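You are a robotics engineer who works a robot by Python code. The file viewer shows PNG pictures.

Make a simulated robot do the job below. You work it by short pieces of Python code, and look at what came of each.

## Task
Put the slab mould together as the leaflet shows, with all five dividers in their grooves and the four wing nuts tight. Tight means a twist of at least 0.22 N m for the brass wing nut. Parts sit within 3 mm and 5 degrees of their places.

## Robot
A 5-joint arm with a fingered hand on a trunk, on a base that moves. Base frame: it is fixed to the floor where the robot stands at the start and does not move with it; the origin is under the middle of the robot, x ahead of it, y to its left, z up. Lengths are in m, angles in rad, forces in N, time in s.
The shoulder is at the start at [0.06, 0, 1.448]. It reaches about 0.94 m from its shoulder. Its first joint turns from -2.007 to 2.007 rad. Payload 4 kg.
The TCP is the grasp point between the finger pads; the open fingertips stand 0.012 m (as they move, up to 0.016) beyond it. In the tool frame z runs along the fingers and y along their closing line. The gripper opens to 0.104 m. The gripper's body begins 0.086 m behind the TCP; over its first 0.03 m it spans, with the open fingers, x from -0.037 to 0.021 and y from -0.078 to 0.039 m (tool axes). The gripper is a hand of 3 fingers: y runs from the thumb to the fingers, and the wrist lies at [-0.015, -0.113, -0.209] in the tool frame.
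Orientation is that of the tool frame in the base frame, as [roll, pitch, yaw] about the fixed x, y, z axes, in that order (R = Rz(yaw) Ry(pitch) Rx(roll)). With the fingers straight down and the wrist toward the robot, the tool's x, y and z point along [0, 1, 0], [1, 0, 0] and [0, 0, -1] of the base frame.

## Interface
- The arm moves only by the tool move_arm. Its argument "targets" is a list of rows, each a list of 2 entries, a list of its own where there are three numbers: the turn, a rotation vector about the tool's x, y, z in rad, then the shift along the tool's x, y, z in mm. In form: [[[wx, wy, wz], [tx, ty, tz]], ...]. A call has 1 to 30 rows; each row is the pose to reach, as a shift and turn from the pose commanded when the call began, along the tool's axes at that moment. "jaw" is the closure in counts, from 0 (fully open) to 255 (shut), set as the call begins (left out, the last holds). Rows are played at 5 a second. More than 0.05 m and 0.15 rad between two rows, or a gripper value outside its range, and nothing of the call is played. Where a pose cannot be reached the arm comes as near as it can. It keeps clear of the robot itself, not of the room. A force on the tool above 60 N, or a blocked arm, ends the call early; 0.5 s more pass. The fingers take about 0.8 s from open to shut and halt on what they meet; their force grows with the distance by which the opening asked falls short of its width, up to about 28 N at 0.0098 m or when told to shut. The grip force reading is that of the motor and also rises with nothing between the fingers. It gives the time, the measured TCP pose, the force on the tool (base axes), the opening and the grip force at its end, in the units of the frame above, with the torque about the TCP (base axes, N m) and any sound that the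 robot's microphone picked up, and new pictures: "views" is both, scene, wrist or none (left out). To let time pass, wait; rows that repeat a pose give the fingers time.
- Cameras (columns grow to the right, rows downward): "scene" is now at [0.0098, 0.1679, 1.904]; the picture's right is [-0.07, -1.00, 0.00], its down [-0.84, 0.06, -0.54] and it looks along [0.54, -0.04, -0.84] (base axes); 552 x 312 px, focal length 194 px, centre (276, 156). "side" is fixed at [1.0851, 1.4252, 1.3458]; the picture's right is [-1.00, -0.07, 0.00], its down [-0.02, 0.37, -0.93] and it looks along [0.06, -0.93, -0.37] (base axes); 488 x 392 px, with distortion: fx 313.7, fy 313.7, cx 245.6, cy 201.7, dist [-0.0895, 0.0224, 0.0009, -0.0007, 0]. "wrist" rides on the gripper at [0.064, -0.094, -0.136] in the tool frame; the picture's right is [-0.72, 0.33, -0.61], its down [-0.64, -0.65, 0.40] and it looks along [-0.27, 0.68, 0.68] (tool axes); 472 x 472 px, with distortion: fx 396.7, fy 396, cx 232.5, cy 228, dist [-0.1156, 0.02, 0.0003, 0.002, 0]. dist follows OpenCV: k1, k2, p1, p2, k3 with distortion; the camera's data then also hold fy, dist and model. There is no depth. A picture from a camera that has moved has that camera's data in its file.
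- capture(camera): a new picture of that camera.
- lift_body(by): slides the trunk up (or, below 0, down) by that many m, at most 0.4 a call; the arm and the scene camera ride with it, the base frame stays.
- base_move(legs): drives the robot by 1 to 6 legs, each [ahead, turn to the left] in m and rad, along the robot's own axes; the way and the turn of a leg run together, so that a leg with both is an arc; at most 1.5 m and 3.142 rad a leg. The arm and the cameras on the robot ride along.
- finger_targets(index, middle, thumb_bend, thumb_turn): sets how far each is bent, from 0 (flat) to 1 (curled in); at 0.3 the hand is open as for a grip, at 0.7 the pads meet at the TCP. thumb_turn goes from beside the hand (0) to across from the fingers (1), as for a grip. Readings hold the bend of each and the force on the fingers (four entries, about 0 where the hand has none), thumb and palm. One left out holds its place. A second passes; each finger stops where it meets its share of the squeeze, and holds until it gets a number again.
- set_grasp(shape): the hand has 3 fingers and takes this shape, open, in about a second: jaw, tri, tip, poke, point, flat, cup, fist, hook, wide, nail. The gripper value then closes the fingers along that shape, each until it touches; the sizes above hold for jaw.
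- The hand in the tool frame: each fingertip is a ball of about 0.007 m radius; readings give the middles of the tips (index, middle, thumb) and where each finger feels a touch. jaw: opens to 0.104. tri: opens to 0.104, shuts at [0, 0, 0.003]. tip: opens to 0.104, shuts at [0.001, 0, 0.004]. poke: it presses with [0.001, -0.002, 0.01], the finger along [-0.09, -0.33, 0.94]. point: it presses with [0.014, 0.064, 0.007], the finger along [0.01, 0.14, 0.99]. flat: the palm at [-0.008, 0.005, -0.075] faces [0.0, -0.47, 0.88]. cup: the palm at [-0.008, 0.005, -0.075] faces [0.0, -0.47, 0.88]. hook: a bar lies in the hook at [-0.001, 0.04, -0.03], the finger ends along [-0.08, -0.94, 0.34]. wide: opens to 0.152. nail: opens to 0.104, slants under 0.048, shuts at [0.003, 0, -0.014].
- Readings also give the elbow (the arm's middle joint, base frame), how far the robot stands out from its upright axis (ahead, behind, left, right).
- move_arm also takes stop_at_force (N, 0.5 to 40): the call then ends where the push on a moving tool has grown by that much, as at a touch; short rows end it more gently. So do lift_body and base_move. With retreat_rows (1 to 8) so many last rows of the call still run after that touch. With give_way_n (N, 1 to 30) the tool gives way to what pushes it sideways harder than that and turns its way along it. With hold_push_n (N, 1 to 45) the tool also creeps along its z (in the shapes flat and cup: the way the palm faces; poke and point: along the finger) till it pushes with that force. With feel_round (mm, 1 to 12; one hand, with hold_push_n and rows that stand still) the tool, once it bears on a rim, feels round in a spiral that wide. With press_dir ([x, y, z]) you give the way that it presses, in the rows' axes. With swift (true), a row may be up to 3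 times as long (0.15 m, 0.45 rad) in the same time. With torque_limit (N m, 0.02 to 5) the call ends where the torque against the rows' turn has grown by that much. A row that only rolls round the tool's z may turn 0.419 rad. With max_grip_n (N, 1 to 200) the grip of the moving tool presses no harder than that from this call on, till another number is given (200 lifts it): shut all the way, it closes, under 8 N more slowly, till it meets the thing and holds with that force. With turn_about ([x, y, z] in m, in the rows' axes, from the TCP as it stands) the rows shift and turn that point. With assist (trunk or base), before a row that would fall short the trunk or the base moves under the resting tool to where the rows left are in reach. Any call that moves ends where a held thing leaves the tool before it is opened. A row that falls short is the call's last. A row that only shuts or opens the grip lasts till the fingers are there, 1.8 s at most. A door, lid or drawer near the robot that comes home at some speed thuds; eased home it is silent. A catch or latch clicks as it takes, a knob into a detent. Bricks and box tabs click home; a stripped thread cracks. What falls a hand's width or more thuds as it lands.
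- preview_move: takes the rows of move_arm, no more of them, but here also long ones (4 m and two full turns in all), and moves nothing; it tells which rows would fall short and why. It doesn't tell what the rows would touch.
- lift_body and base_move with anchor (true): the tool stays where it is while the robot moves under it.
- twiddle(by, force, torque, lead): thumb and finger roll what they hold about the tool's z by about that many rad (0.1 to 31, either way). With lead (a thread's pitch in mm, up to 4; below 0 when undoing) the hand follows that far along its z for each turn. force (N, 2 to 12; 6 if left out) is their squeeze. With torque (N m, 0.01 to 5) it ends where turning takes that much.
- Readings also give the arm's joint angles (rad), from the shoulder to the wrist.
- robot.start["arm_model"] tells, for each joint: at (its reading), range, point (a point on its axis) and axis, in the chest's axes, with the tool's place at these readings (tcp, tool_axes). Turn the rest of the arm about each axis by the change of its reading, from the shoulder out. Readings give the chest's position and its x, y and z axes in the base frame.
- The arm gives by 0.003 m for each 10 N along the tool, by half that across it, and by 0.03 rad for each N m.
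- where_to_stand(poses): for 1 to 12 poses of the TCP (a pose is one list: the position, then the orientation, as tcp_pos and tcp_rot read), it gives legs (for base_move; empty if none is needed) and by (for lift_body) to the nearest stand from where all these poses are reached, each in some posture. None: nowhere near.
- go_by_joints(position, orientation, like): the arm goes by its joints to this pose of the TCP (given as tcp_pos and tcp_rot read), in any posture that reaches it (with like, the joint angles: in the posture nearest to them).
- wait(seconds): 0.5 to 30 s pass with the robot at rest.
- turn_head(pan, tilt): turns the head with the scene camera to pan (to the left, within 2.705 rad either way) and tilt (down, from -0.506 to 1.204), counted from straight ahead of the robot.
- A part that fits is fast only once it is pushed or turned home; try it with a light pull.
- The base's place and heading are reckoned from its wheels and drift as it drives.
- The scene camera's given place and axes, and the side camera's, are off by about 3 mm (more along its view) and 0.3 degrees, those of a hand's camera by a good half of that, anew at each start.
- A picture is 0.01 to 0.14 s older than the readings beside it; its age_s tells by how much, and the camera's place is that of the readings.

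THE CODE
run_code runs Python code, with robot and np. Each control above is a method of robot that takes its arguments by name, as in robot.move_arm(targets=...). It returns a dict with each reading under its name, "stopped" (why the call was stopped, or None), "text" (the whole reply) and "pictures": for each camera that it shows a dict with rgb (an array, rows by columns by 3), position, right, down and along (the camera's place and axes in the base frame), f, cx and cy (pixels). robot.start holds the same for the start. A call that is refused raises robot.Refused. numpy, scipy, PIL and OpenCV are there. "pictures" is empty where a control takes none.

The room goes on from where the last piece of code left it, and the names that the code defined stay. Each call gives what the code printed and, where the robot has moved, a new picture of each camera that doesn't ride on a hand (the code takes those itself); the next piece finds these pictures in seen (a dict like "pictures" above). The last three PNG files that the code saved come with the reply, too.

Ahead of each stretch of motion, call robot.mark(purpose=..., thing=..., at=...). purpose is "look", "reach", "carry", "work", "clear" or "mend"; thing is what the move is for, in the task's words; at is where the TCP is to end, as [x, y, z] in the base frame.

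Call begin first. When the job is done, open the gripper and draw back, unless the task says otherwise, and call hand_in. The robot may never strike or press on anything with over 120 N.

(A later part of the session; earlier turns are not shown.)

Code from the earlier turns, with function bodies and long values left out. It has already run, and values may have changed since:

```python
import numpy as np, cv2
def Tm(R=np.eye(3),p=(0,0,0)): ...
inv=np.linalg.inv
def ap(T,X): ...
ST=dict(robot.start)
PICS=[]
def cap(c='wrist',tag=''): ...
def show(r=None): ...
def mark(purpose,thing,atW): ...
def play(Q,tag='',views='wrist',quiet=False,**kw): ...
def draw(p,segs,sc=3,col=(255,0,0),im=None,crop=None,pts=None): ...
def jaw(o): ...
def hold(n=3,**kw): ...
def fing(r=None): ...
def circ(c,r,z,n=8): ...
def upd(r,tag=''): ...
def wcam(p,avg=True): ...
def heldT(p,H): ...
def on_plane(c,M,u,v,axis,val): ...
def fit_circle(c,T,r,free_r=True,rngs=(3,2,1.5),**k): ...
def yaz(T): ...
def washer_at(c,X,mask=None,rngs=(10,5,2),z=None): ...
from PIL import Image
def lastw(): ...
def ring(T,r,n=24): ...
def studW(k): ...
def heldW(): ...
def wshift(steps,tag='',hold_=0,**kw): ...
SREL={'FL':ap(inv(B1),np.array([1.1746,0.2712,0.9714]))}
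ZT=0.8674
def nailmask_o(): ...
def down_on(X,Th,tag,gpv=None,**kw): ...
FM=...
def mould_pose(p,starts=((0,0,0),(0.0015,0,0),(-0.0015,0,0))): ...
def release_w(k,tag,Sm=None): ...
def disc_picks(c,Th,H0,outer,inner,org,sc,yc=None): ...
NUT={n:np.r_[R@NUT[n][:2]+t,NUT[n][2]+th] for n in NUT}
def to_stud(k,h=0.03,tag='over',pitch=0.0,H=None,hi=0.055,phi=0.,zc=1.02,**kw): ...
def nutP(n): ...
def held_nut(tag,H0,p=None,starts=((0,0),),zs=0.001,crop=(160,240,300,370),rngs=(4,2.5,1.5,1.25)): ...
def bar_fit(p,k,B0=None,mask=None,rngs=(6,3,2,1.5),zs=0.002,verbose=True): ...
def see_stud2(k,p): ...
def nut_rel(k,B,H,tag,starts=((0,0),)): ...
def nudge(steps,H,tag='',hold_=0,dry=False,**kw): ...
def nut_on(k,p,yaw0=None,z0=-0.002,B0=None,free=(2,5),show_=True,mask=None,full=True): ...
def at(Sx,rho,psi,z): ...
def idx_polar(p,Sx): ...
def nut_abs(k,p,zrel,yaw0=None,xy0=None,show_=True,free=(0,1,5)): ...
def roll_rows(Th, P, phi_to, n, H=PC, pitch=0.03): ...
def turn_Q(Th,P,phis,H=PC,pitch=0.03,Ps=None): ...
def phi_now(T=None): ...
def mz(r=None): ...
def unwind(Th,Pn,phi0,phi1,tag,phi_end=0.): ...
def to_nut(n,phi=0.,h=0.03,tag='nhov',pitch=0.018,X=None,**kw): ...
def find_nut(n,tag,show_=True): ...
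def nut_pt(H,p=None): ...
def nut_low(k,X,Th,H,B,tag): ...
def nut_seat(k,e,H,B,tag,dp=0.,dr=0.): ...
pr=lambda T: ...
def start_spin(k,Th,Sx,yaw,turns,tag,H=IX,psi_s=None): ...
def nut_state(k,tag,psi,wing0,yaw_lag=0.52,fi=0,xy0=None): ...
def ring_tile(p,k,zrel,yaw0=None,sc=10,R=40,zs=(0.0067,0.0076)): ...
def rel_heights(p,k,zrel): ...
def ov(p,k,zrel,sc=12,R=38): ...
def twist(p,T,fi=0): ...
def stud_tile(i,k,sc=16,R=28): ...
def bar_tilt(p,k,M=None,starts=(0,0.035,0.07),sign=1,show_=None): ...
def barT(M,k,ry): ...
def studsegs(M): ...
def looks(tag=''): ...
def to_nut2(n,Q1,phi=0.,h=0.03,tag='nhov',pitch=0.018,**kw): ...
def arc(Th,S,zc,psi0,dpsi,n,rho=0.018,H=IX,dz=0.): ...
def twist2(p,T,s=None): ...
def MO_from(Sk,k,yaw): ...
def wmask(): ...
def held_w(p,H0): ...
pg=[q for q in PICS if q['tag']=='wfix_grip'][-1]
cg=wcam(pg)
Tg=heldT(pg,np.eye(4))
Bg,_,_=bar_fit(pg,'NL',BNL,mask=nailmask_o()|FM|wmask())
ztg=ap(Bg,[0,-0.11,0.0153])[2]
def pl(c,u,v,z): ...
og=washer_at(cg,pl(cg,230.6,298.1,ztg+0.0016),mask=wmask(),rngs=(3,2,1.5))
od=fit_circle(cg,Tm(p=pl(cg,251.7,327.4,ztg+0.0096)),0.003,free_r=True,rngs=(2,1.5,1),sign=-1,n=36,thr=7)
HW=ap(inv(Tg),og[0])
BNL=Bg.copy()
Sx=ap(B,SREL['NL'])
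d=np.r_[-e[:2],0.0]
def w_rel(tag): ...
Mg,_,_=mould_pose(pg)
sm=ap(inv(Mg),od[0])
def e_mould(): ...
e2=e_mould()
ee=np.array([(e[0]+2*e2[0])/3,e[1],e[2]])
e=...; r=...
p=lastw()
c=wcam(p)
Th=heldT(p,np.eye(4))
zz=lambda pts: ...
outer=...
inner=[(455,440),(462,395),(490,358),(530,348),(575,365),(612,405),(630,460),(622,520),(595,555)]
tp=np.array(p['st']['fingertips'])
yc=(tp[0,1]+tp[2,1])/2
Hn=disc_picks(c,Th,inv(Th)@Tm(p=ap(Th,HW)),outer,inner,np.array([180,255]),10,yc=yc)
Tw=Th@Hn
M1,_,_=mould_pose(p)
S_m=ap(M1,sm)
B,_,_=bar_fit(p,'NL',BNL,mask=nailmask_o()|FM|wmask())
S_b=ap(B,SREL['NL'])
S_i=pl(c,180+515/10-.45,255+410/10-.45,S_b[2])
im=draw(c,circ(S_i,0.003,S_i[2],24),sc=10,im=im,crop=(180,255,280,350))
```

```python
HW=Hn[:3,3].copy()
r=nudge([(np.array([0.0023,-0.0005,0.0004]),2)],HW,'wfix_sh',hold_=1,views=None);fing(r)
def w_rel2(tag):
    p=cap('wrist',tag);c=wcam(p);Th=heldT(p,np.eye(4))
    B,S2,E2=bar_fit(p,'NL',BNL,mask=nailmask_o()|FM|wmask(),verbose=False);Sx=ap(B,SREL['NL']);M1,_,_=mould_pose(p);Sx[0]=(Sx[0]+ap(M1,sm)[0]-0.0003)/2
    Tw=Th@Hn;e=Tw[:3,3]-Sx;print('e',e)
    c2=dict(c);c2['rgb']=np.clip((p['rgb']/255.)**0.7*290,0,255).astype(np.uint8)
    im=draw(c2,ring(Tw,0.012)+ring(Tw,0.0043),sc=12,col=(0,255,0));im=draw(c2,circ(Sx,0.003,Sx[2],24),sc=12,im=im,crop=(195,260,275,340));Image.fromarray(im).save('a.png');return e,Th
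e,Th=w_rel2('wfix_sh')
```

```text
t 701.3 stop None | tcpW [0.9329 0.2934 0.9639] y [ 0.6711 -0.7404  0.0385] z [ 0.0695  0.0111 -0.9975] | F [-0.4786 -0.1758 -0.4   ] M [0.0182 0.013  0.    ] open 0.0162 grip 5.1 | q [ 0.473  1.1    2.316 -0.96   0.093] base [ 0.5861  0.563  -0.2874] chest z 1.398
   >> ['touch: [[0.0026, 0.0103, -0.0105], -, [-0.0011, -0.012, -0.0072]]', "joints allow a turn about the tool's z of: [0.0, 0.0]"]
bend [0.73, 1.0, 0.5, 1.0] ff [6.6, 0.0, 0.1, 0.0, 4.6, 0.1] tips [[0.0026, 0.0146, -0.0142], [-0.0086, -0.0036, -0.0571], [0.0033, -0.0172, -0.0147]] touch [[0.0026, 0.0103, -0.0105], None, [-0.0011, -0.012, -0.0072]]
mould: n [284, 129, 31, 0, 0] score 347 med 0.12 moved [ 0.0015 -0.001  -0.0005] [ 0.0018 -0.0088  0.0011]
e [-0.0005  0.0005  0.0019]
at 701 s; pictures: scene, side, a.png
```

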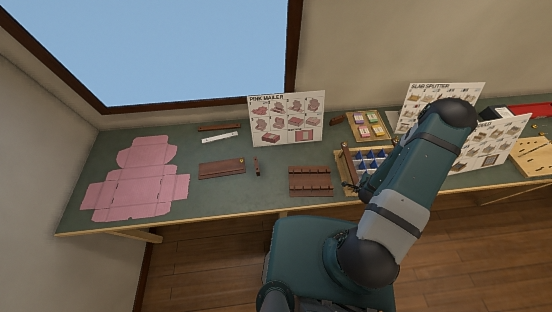

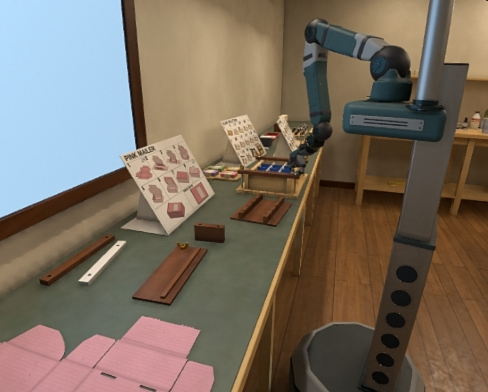

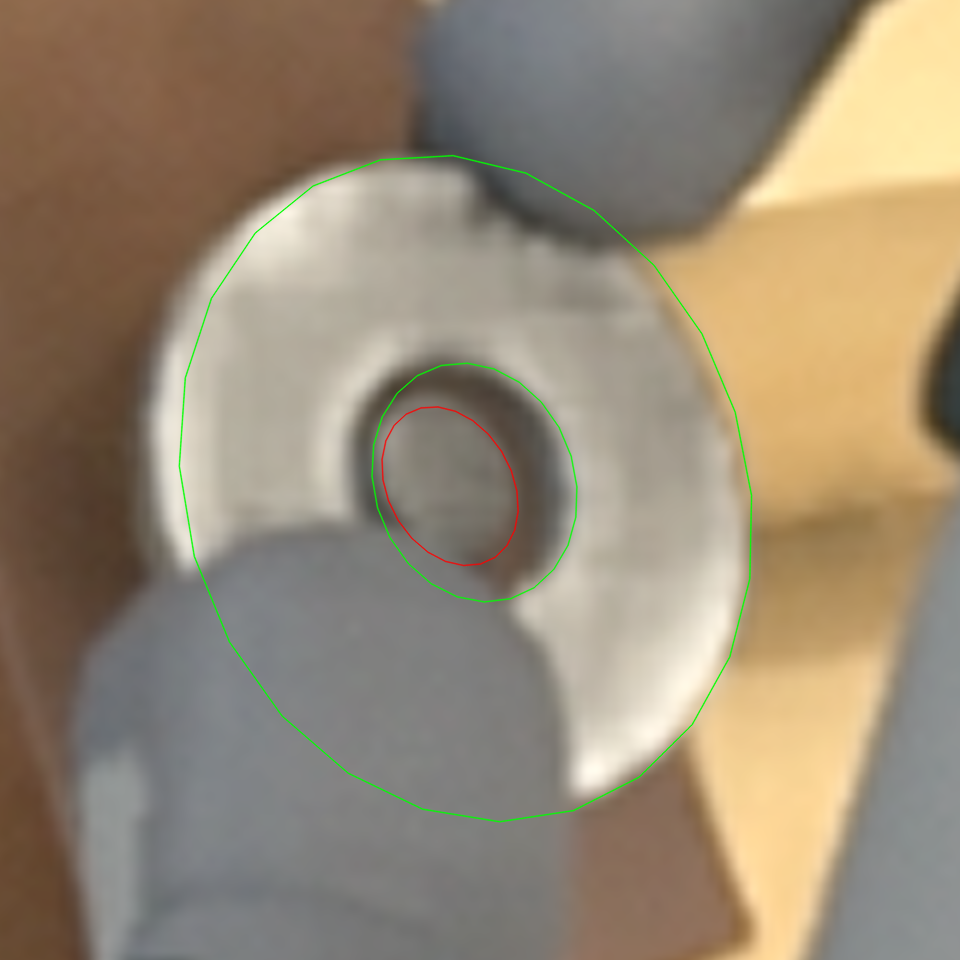

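```python
r=nudge([(np.array([-0.0002,-0.0002,-0.0078]),5)],HW,'wfix_on2',hold_=1,stop_at_force=2.5,views=None);fing(r)
e,Th=w_rel2('wfix_on2')
```

```text
t 702.7 stop None | tcpW [0.9322 0.2925 0.9582] y [ 0.6711 -0.7404  0.0385] z [ 0.0695  0.0111 -0.9975] | F [ 0.639 -0.204  0.9  ] M [0.0083 0.0114 0.02  ] open 0.0162 grip 5.0 | q [ 0.475  1.124  2.297 -0.967  0.093] base [ 0.5861  0.563  -0.2874] chest z 1.3981
   >> ['touch: [[0.0019, 0.0101, -0.0085], -, [-0.0009, -0.0121, -0.0073]]', "joints allow a turn about the tool's z of: [0.0, 0.0]"]
bend [0.73, 1.0, 0.5, 1.0] ff [8.4, 0.0, 0.1, 0.1, 4.9, 0.0] tips [[0.0026, 0.0146, -0.0142], [-0.0086, -0.0036, -0.0571], [0.0028, -0.0175, -0.015]] touch [[0.0019, 0.0101, -0.0085], None, [-0.0009, -0.0121, -0.0073]]
mould: n [290, 129, 32, 0, 0] score 367 med 0.12 moved [ 0.0008 -0.0007  0.0002] [ 0.0019 -0.0085  0.001 ]
e [-0.0002 -0.0007 -0.0055]
at 703 s; pictures: scene, side, a.png
```

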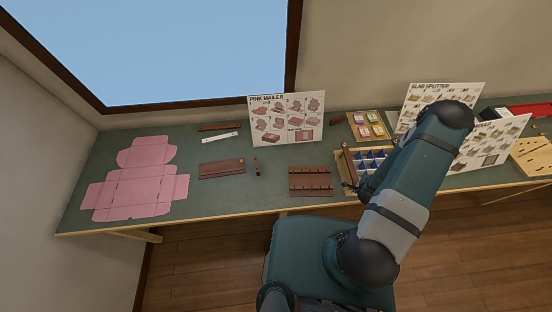

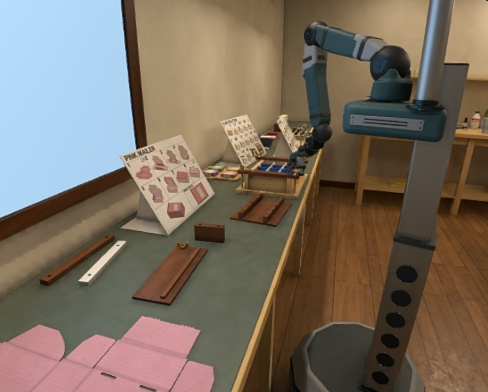

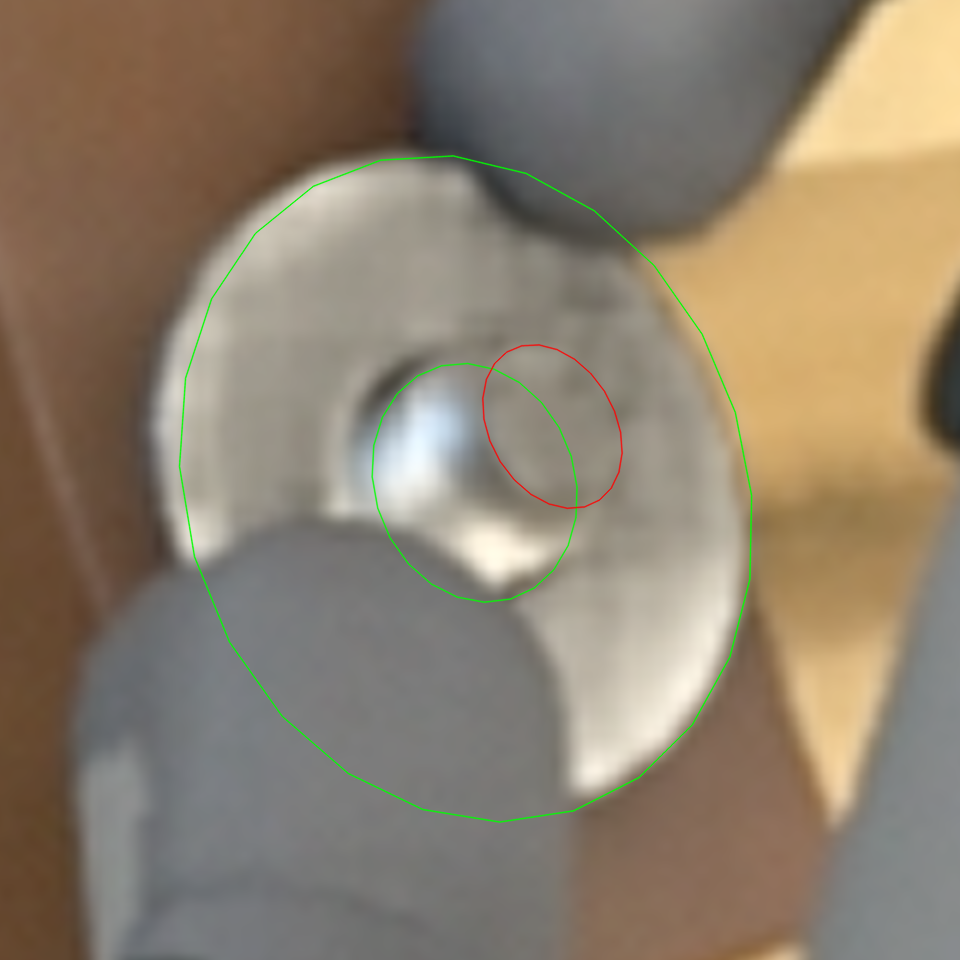

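```python
release_w('NL','wfix_off')
```

```text
t 705.3 stop None | tcpW [0.932  0.2936 0.992 ] y [ 0.6711 -0.7404  0.0385] z [ 0.0695  0.0111 -0.9975] | F [ 0.485   0.7841 -0.6   ] M [-0.0031  0.0198 -0.01  ] open 0.0265 grip 0.0 | q [ 0.473  1.005  2.372 -0.923  0.094] base [ 0.586   0.5631 -0.2874] chest z 1.398
   >> ["joints allow a turn about the tool's z of: [0.0, 0.0]"]
bend [0.71, 0.93, 0.5, 1.0] ff [0.0, 0.0, 0.0, 0.1, 0.0, 0.0] tips [[0.0018, 0.02, -0.0135], [-0.009, -0.0043, -0.0473], [0.0018, -0.0215, -0.0148]] touch None
n [353] median |res| 0.07 px x=0.0002(0.0001) y=-0.0020(0.0001) z=0.0001(0.0002) rz=0.0030(0.0003)
washer-stud [ 0.0008 -0.002  -0.0098] normal [-0.0065  0.019   0.9998] 0.11925954919722939
at 705 s; pictures: scene, side, a.png, b.png
```

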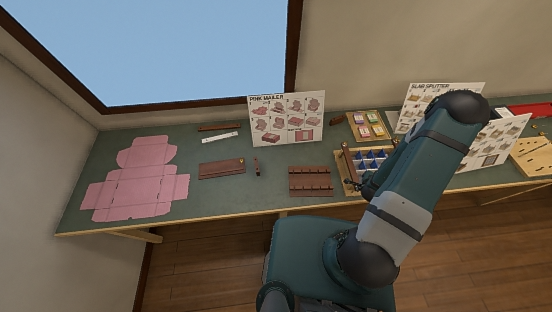

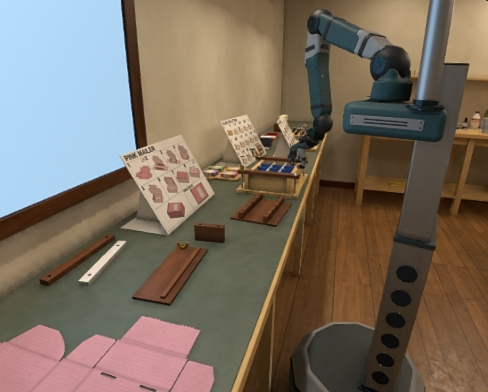

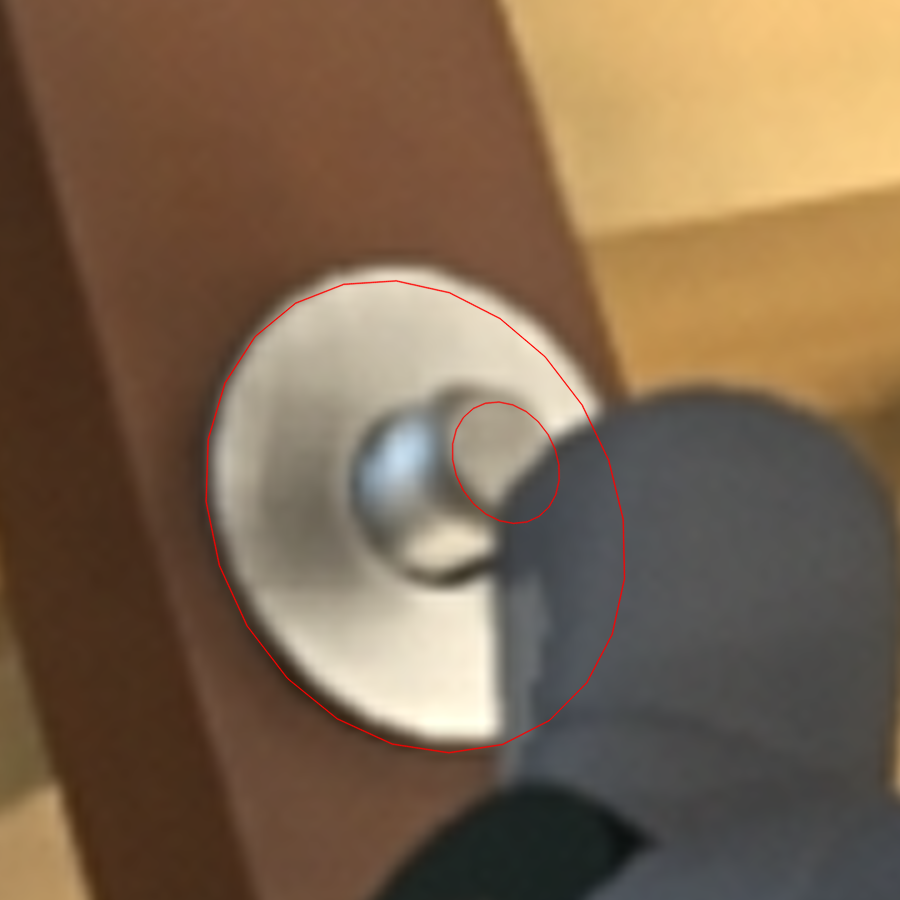

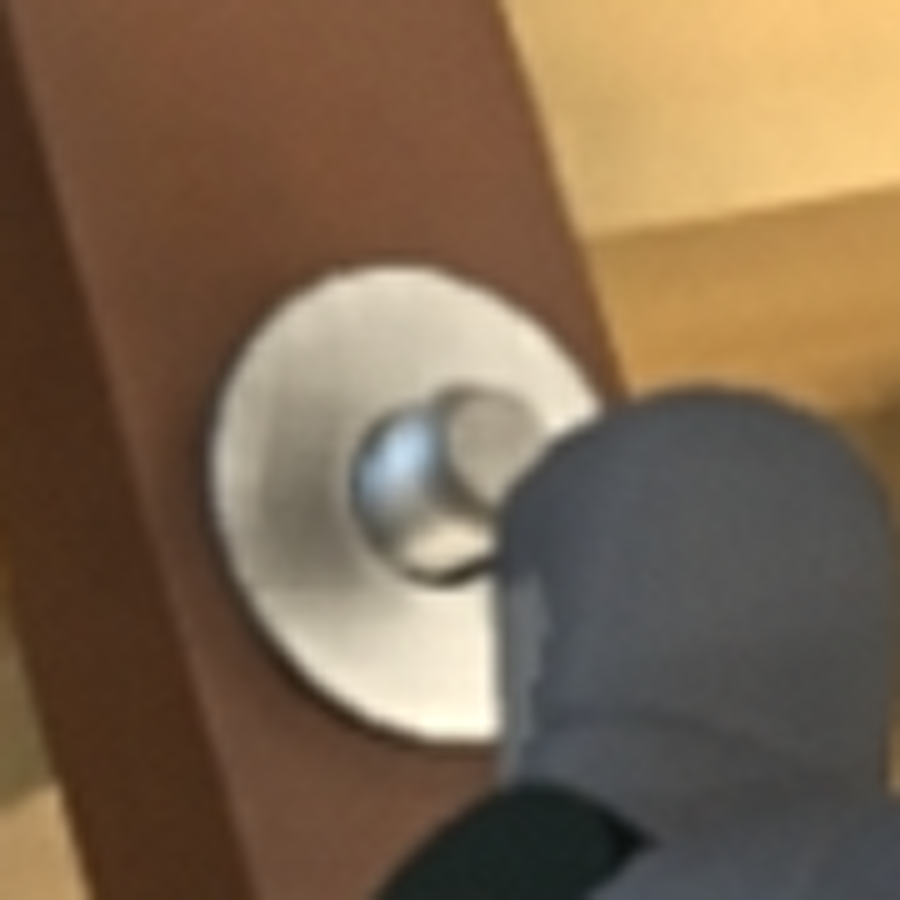

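```python
BNL=bar_fit(lastw(),'NL',verbose=False)[0];MO=MO_from(np.array([0.931,0.2942]),'NL',-0.046)
NUT[4][:2]+=[-0.002,-0.001]
mark('reach','wing nut',nutP(4))
r=robot.set_grasp(shape='tip');upd(r,'tip');fing(r)
Q=to_nut2(4,[np.array(ST['joint angles'])])
r=play(Q,'n4_hov',views=None,jaw=jaw(0.04));fing(r)
T,Tz,Th=find_nut(4,'n4_hov')
Image.fromarray(cv2.resize(lastw()['rgb'],None,fx=2,fy=2,interpolation=cv2.INTER_CUBIC)).save('b.png')
```

```text
bend [0.31, 0.93, 0.33, 0.97] ff [0.1, 0.0, 0.0, 0.0, 0.0, 0.0] tips [[0.0013, 0.0585, 0.0026], [-0.009, -0.0043, -0.0473], [0.0019, -0.0584, 0.0019]] touch None
20 z over block 0.9670397254189997 [[0.932 0.294 0.992]
 [0.939 0.297 1.002]
 [0.956 0.307 1.02 ]
 [0.979 0.339 1.027]
 [1.002 0.374 1.028]
 [1.024 0.41  1.029]]
t 710.6 stop None | tcpW [1.2039 0.8552 0.9093] y [0.8856 0.4642 0.0156] z [ 0.0138  0.0072 -0.9999] | F [-0.5402  0.2194 -0.7   ] M [-0.038 -0.016 -0.01 ] open 0.0388 grip 0.0 | q [-0.77   1.391  1.314 -0.222  0.002] base [ 0.586   0.5631 -0.2874] chest z 1.398
   >> ["joints allow a turn about the tool's z of: [0.0, 0.0]"]
bend [0.54, 0.93, 0.56, 1.0] ff [0.1, 0.1, 0.1, 0.0, 0.0, 0.0] tips [[0.0001, 0.0269, 0.004], [-0.009, -0.0043, -0.0473], [-0.0004, -0.028, 0.0026]] touch None
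nut [1.2014 0.8573 0.8674] yaw 0.088 rel -0.393 score 125 151 in tool [ 0.0028 -0.0021  0.0423] by size [ 0.0027 -0.002   0.0424]
at 711 s; pictures: scene, side, a.png, b.png
```

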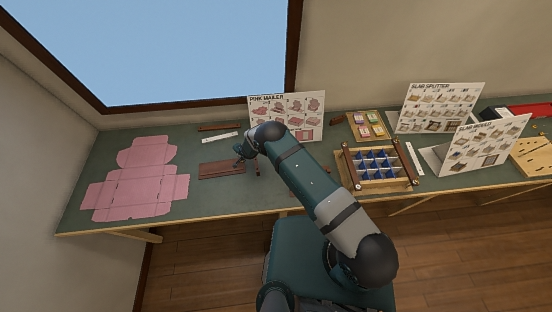

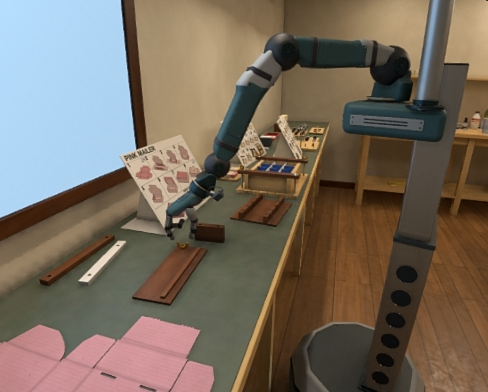

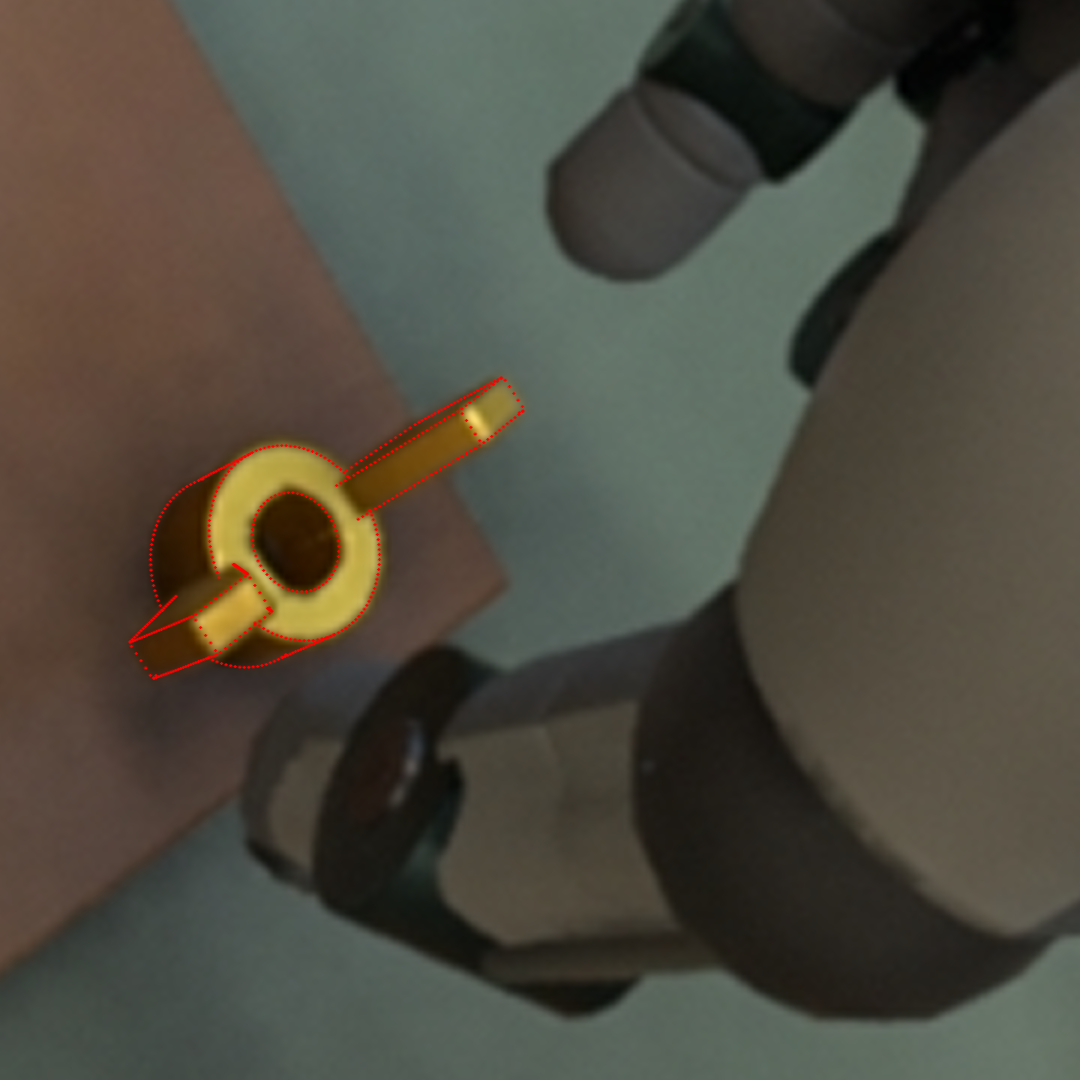

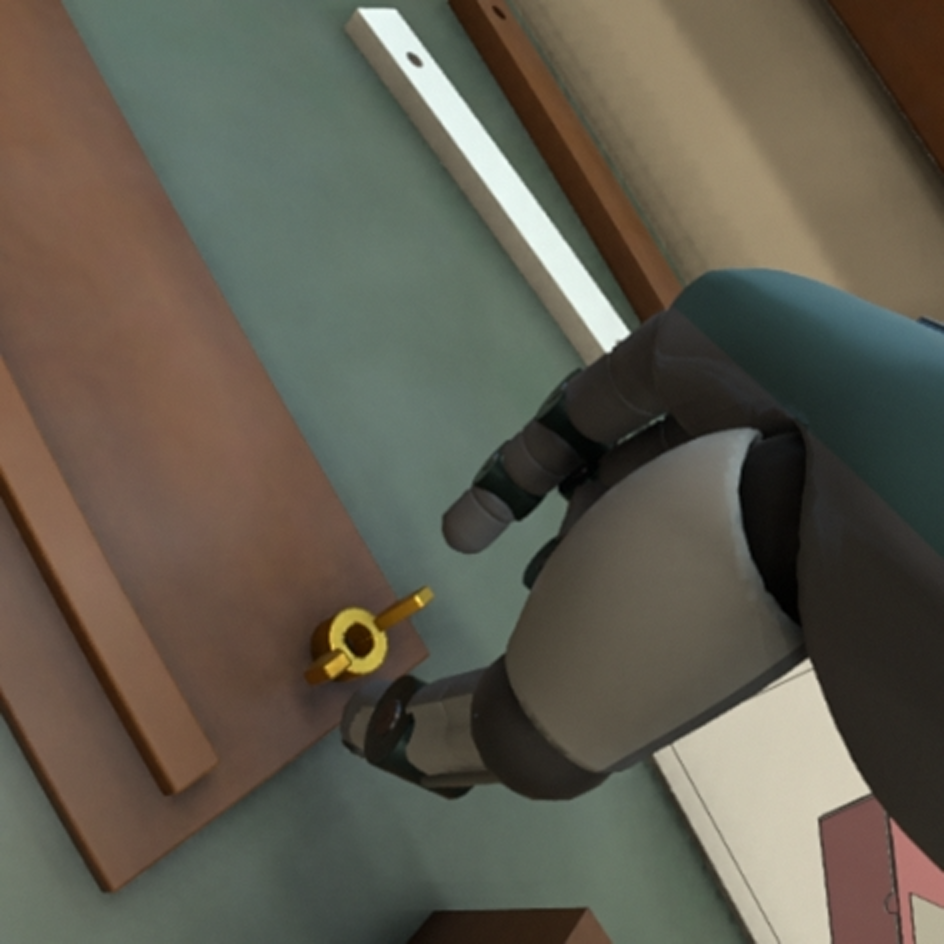

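```python
c=wcam(lastw());print(pl(c,55,445,ZT),pl(c,213.5,327.5,ZT))
X=(T[:3,3]+Tz[:3,3])/2;gv=np.array([0.0002,-0.0008,0.0131])
r=down_on(X,Th,'n4_down',gpv=gv)
T,Tz,Th=find_nut(4,'n4_down')
e=ap(inv(Th),T[:3,3])-gv;print('e',e)
if np.hypot(e[0],e[1])<0.002 and abs(ap(inv(Th),Tz[:3,3])[2]-0.0131)<0.003:
    r=hold(6,jaw=255,max_grip_n=8,tag='n4_grip',views=None);fing(r)
    H,Th=held_nut('n4_grip',inv(Th)@T,starts=[(0,0),(-.15,0),(-.3,0),(-0.45,0)])
```

```text
[1.1273 0.84   0.8674] [1.2259 0.8429 0.8674]
d [-0.0019  0.0019 -0.0293]
t 711.6 stop None | tcpW [1.2018 0.8581 0.881 ] y [0.8856 0.4642 0.0146] z [ 0.0115  0.0094 -0.9999] | F [ 0.1912 -0.5774  1.1   ] M [-0.0281 -0.0145 -0.03  ] open 0.0388 grip 0.1 | q [-0.775  1.475  1.23  -0.223  0.007] base [ 0.5861  0.563  -0.2874] chest z 1.398
   >> ['touch: [-, -, [0.0037, -0.0324, 0.0118]]', "joints allow a turn about the tool's z of: [0.0, 0.0]"]
bend [0.54, 0.93, 0.56, 1.0] ff [0.1, 0.0, 0.0, 0.0, 0.4, 0.1] tips [[0.0001, 0.0269, 0.004], [-0.009, -0.0043, -0.0473], [-0.0004, -0.028, 0.0026]] touch [None, None, [0.0037, -0.0324, 0.0118]]
nut [1.201  0.8576 0.8674] yaw 0.088 rel -0.394 score 109 150 in tool [ 0.0001 -0.0023  0.0133] by size [ 0.0001 -0.0024  0.0132]
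e [-0.0001 -0.0015  0.0002]
t 714.0 stop None | tcpW [1.202  0.8582 0.8807] y [0.8856 0.4642 0.0146] z [ 0.0115  0.0094 -0.9999] | F [ 0.0616 -0.3952 -0.2   ] M [-0.0228  0.0167 -0.01  ] open 0.0132 grip 8.4 | q [-0.775  1.475  1.229 -0.223  0.005] base [ 0.5861  0.563  -0.2874] chest z 1.398
   >> ['mean force: [-0.29, -0.2, 0.5]', 'touch: [[-0.0002, 0.0093, 0.0037], -, [-0.0001, -0.0078, 0.0024]]', "joints allow a turn about the tool's z of: [0.0, 0.0]"]
bend [0.65, 0.99, 0.65, 1.0] ff [7.6, 0.0, 0.0, 0.0, 7.3, 0.0] tips [[0.0001, 0.013, 0.0042], [-0.0088, -0.003, -0.0556], [0.0008, -0.0143, 0.0026]] touch [[-0.0002, 0.0093, 0.0037], None, [-0.0001, -0.0078, 0.0024]]
score 97 126 in tool [ 0.0016 -0.0012  0.0125] axis [ 0.0004  0.019  -0.9999] wing [-0.5718  0.8201  0.0154] axisW [ 0.0052 -0.0007  1.    ] yc -0.0006500000000000004
at 714 s; pictures: scene, side, a.png
```

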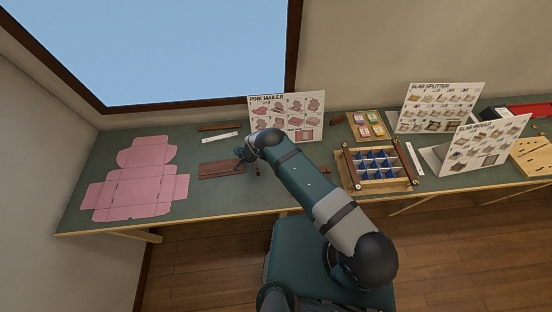

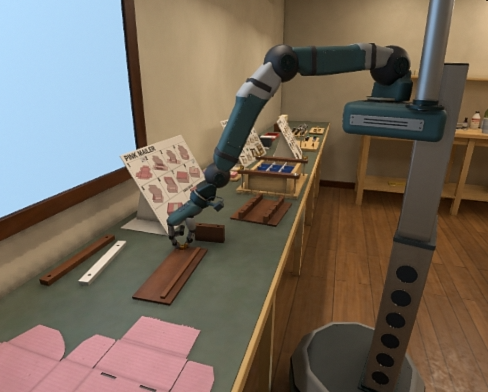

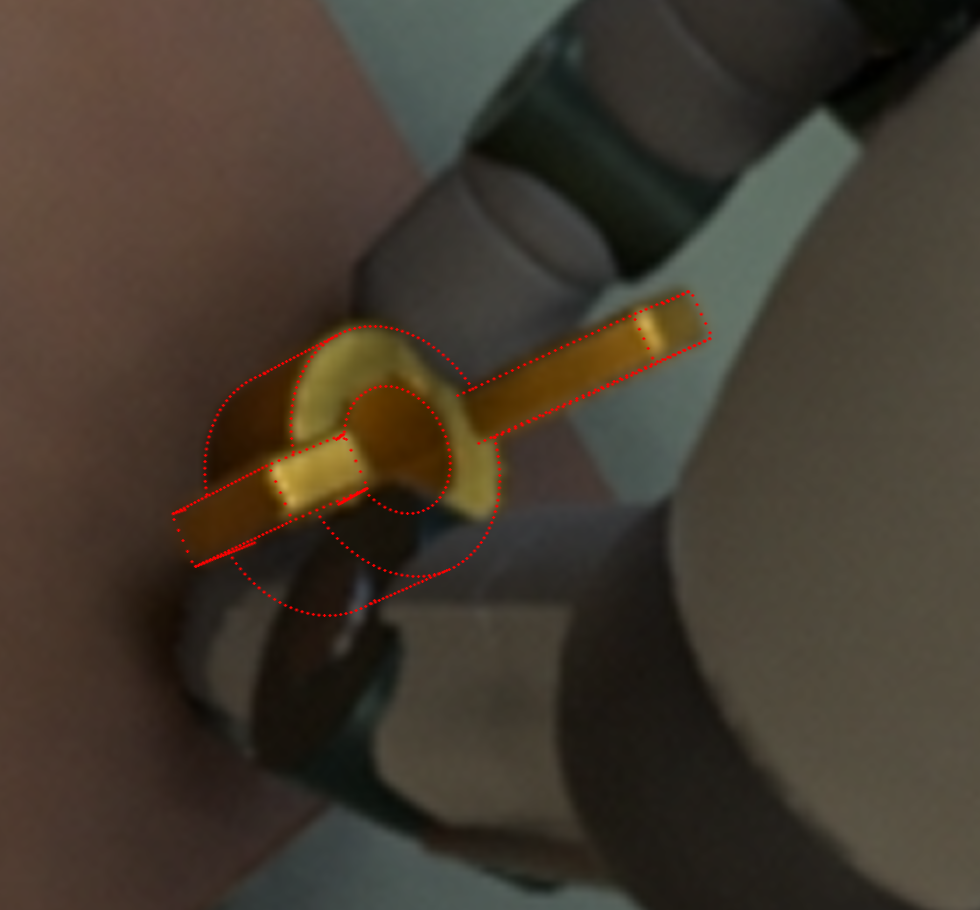

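```python
mark('carry','wing nut',studW('NL')+[0,0,0.012])
r=wshift([((0,0,.004),1),((0,0,.012),1),((0,0,.024),1)],'n4_lift',views=None);fing(r)
assert r['opening']>0.006 and r['touch'][0] and r['touch'][2]
HW=H[:3,3].copy()
r=to_stud('NL',h=0.027,tag='n4_over',pitch=0.028,phi=-0.003,H=HW,hi=0.045,zc=1.02,views=None);fing(r)
H,Th=held_nut('n4_over',H,starts=[(0,0),(-.15,0),(0.15,0)])
Image.fromarray(cv2.resize(lastw()['rgb'],None,fx=2,fy=2,interpolation=cv2.INTER_CUBIC)).save('b.png')
B,X=see_stud2('NL',lastw());print(X,studW('NL'),ap(inv(B),X))
```

```text
t 715.0 stop None | tcpW [1.2029 0.8582 0.9038] y [0.8856 0.4642 0.0146] z [ 0.0115  0.0094 -0.9999] | F [-0.562 -0.29  -0.4  ] M [ 0.0244 -0.0266  0.01  ] open 0.0131 grip 8.2 | q [-0.775  1.41   1.292 -0.222  0.007] base [ 0.586   0.5631 -0.2874] chest z 1.398
   >> ['touch: [[0.0002, 0.0087, 0.0042], -, [-0.0003, -0.0082, 0.0032]]', "joints allow a turn about the tool's z of: [0.0, 0.0]"]
bend [0.65, 1.0, 0.65, 1.0] ff [7.5, 0.1, 0.0, 0.0, 7.5, 0.1] tips [[0.0001, 0.013, 0.0042], [-0.0078, -0.0025, -0.0588], [0.0008, -0.0143, 0.0026]] touch [[0.0002, 0.0087, 0.0042], None, [-0.0003, -0.0082, 0.0032]]
22 z over block 0.979807541577661 J4 1.292 2.441760741137562
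t 719.8 stop None | tcpW [0.9312 0.2938 1.0092] y [ 0.73   -0.6829  0.0256] z [ 0.0166 -0.0197 -0.9997] | F [-0.2284  0.1668  0.1   ] M [ 0.0312 -0.0053  0.    ] open 0.0133 grip 8.7 | q [ 0.468  0.929  2.402 -0.857 -0.005] base [ 0.586   0.5631 -0.2874] chest z 1.398
   >> ['touch: [[0.0003, 0.009, 0.0043], -, [0.0003, -0.0079, 0.0031]]', "joints allow a turn about the tool's z of: [0.0, 0.0]"]
bend [0.65, 1.0, 0.65, 1.0] ff [7.5, 0.0, 0.0, 0.0, 7.5, 0.0] tips [[0.0001, 0.013, 0.0042], [-0.0078, -0.0025, -0.0588], [0.0007, -0.0131, 0.0029]] touch [[0.0003, 0.009, 0.0043], None, [0.0003, -0.0079, 0.0031]]
score 89 129 in tool [ 0.0016 -0.0009  0.0126] axis [-0.0033  0.0267 -0.9997] wing [-0.57    0.8212  0.0239] axisW [ 0.0006 -0.0014  1.0001] yc -5.0000000000000565e-05
n [348] median |res| 0.09 px x=0.0002(0.0001) y=-0.0002(0.0001) z=-0.0005(0.0003) rz=0.0002(0.0003)
bar-based [0.9312 0.2949 0.9703] washer [0.9317 0.2941 0.9623] 0.012003648168958011
disc [0.9318 0.2947 0.9703] 9.557331962758422e-05 19
disc [0.9319 0.2947 0.9703] 7.300720512700733e-05 19
[0.9318 0.2947 0.9703] [0.931  0.2942 0.971 ] [-0.0007 -0.1224  0.0249]
at 720 s; pictures: scene, side, b.png, a.png
```

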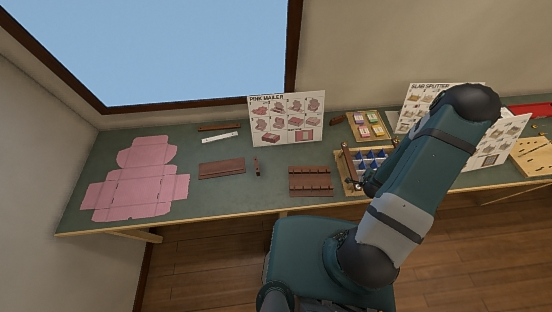

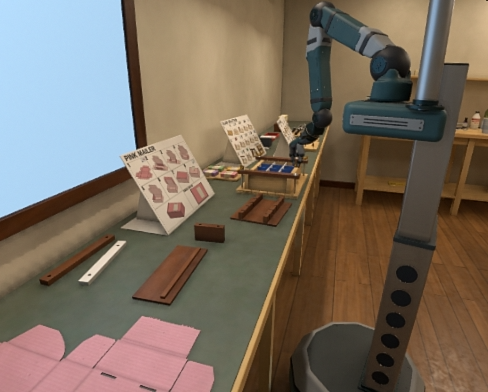

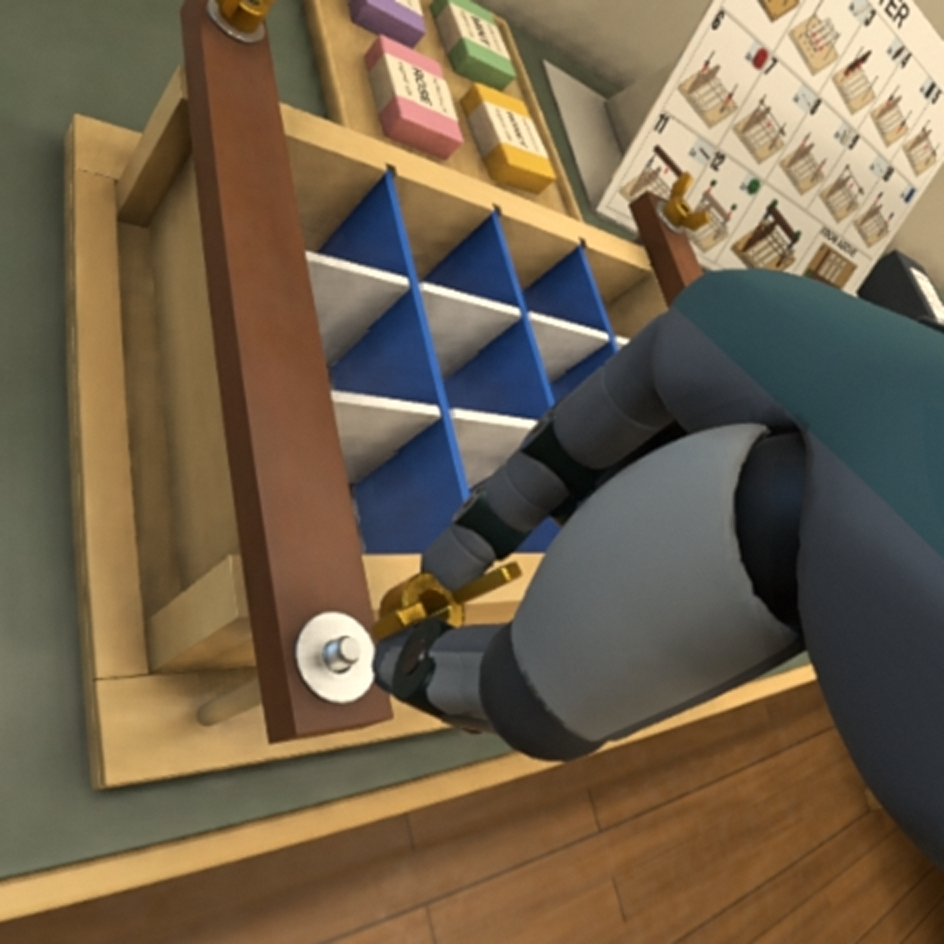

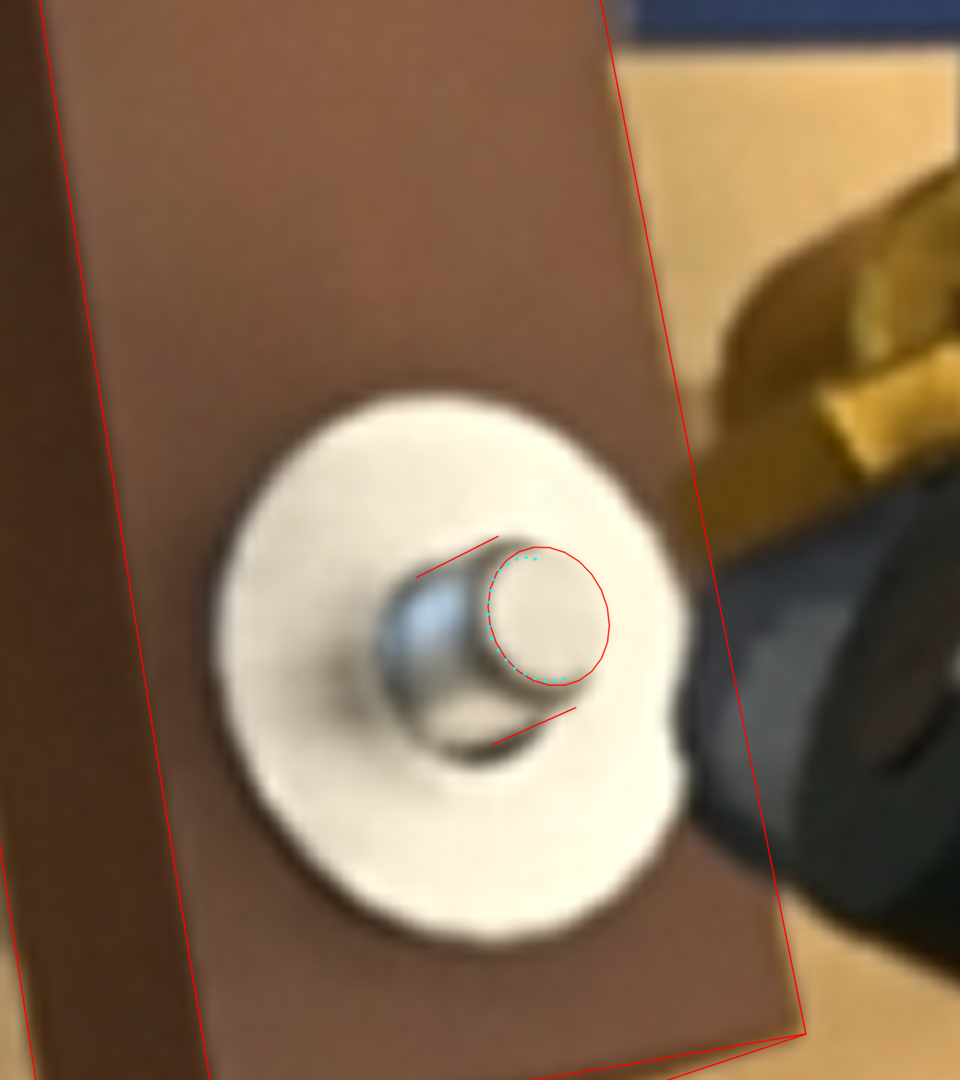

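```python
SREL['NL']=ap(inv(B),X);XNL=X.copy();Mo_,_,_=mould_pose(lastw());sm=ap(inv(Mo_),X)
e,H,Th,Sx=nut_low('NL',X,Th,H,B,'n4_low');M1,_,_=mould_pose(lastw());print(Sx,'by mould',ap(M1,sm),ap(Th,nut_pt(H)),Th[:3,:3]@H[:3,2])
```

```text
mould: n [271, 120, 25, 0, 0] score 314 med 0.16 moved [ 0.0017  0.0005 -0.0008] [ 0.001  -0.0091 -0.0009]
[-0.0003 -0.0004 -0.0233]
t 721.2 stop None | tcpW [0.9308 0.2928 0.9868] y [ 0.7301 -0.6829  0.0236] z [ 0.0138 -0.0198 -0.9997] | F [-0.6762 -0.2066 -0.2   ] M [ 0.0114 -0.0083  0.01  ] open 0.0134 grip 8.0 | q [ 0.471  1.011  2.356 -0.895 -0.007] base [ 0.586   0.5631 -0.2874] chest z 1.398
   >> ['touch: [[-0.0006, 0.0088, 0.0037], -, [-0.0002, -0.0084, 0.003]]', "joints allow a turn about the tool's z of: [0.0, 0.0]"]
bend [0.65, 1.0, 0.65, 1.0] ff [7.5, 0.0, 0.0, 0.1, 7.5, 0.0] tips [[0.0001, 0.013, 0.0042], [-0.0078, -0.0025, -0.0588], [0.0006, -0.0129, 0.0035]] touch [[-0.0006, 0.0088, 0.0037], None, [-0.0002, -0.0084, 0.003]]
score 76 132 in tool [ 0.0015 -0.0003  0.0135] axis [ 0.0013  0.0241 -0.9998] wing [-0.59    0.8071  0.0188] axisW [0.004  0.0046 1.    ] yc 4.99999999999997e-05
n [329] median |res| 0.07 px x=0.0000(0.0001) y=-0.0002(0.0001) z=0.0008(0.0002) rz=0.0010(0.0003)
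nut-stud [-0.0002 -0.001   0.0023]
e [-0.0003 -0.0006  0.0027]
mould: n [279, 123, 25, 0, 0] score 341 med 0.13 moved [ 0.0015  0.0005 -0.    ] [ 0.0018 -0.0078 -0.0003]
[0.9318 0.2946 0.9711] by mould [0.9316 0.2945 0.9713] [0.9316 0.2939 0.9739] [0.004  0.0046 1.    ]
at 721 s; pictures: scene, side, a.png
```

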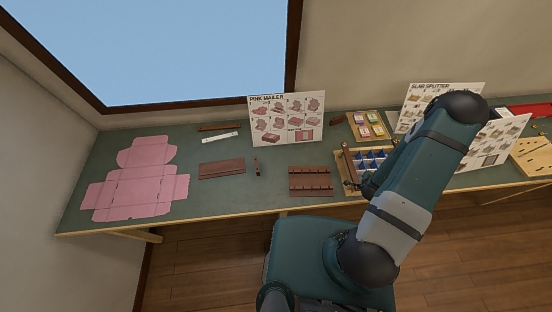

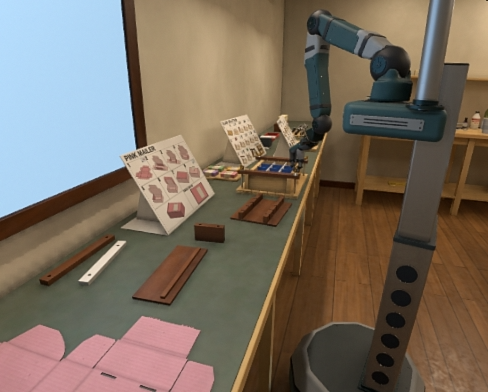

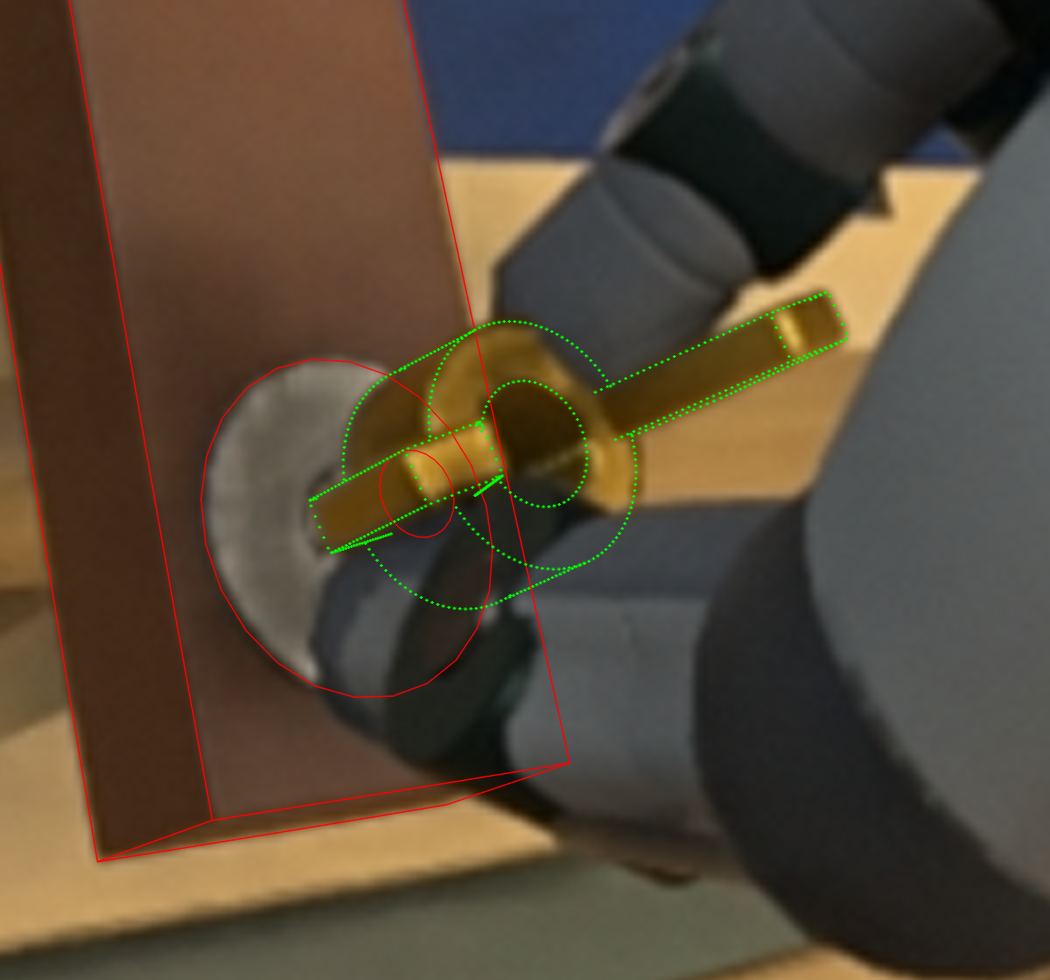

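```python
r=nudge([(np.array([0.0002,0.0005,-0.0015]),1),(np.array([0.0002,0.0005,-0.0066]),4)],H[:3,3],'n4_on',hold_=1,views=None,stop_at_force=5);fing(r)
e,H,Th,Sx=nut_rel('NL',B,H,'n4_on',starts=[(0,0),(0,.1),(0,-.1)]);e=ap(Th,nut_pt(H))-Sx;Tn=Th@H;yaw_start4=np.arctan2(Tn[1,0],Tn[0,0]);print(e,Tn[:3,2],yaw_start4,yaz(Th))
if e[2]<-0.0009 and np.hypot(e[0],e[1])<0.0012 and Tn[2,2]>0.998:
    mark('work','wing nut',Th[:3,3])
    r=robot.twiddle(by=1.0,force=5,lead=1.25);upd(r,'n4_tw');show(r);fing(r);print(r['text'].split('\n')[-3:])
    p=cap('wrist','n4_tw');Th=heldT(p,np.eye(4));T4,yaw=nut_abs('NL',p,-0.0018,None,Sx[:2])
```

```text
t 722.5 stop None | tcpW [0.9314 0.2924 0.982 ] y [ 0.7301 -0.683   0.0236] z [ 0.0152 -0.0183 -0.9997] | F [-2.1019  1.7977  2.    ] M [ 0.0327 -0.0151  0.01  ] open 0.0133 grip 9.0 | q [ 0.469  1.028  2.346 -0.901 -0.007] base [ 0.586   0.5631 -0.2874] chest z 1.3981
   >> ['touch: [[0.0014, 0.0081, 0.0043], -, [0.0004, -0.0086, 0.0032]]', "joints allow a turn about the tool's z of: [0.0, 0.0]"]
bend [0.65, 1.0, 0.65, 1.0] ff [7.2, 0.1, 0.1, 0.0, 8.9, 0.0] tips [[0.0001, 0.013, 0.0042], [-0.0078, -0.0025, -0.0588], [0.0004, -0.0142, 0.003]] touch [[0.0014, 0.0081, 0.0043], None, [0.0004, -0.0086, 0.0032]]
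score 77 123 in tool [ 0.0021 -0.0007  0.0128] axis [-0.0184  0.0094 -0.9999] wing [-0.6102  0.7919  0.0188] axisW [-0.0212 -0.0012  0.9999] yc -0.0006000000000000007
n [321] median |res| 0.09 px x=-0.0002(0.0001) y=-0.0010(0.0001) z=0.0008(0.0002) rz=-0.0005(0.0003)
nut-stud [ 0.0003  0.0001 -0.0023]
[ 0.0002  0.0004 -0.002 ] [-0.0212 -0.0012  0.9999] -1.4086168047735343 -0.7522930900929201
t 727.5 stop it turns too hard, or the strokes slip, at about 0.04 N m | tcpW [0.9302 0.2918 0.9802] y [ 0.7301 -0.6829  0.0236] z [ 0.0138 -0.0198 -0.9997] | F [-0.9727 -0.2528  0.4   ] M [ 0.0037  0.0411 -0.03  ] open 0.0241 grip 0.0 | q [ 0.469  1.031  2.344 -0.902 -0.007] base [ 0.586   0.5631 -0.2874] chest z 1.398
bend [0.63, 0.96, 0.62, 1.0] ff [0.0, 0.0, 0.1, 0.0, 0.0, 0.0] tips [[0.0039, 0.0175, 0.005], [-0.0076, -0.0036, -0.0524], [-0.0025, -0.0177, 0.0026]] touch None
['fingers rolled: 0.89', 'strokes: 2', 'stopped: it turns too hard, or the strokes slip, at about 0.04 N m']
nut [0.9312 0.2948 0.9693] yaw 1.075 score 113 156 | z by size -0.0006
at 727 s; pictures: scene, side, a.png
```

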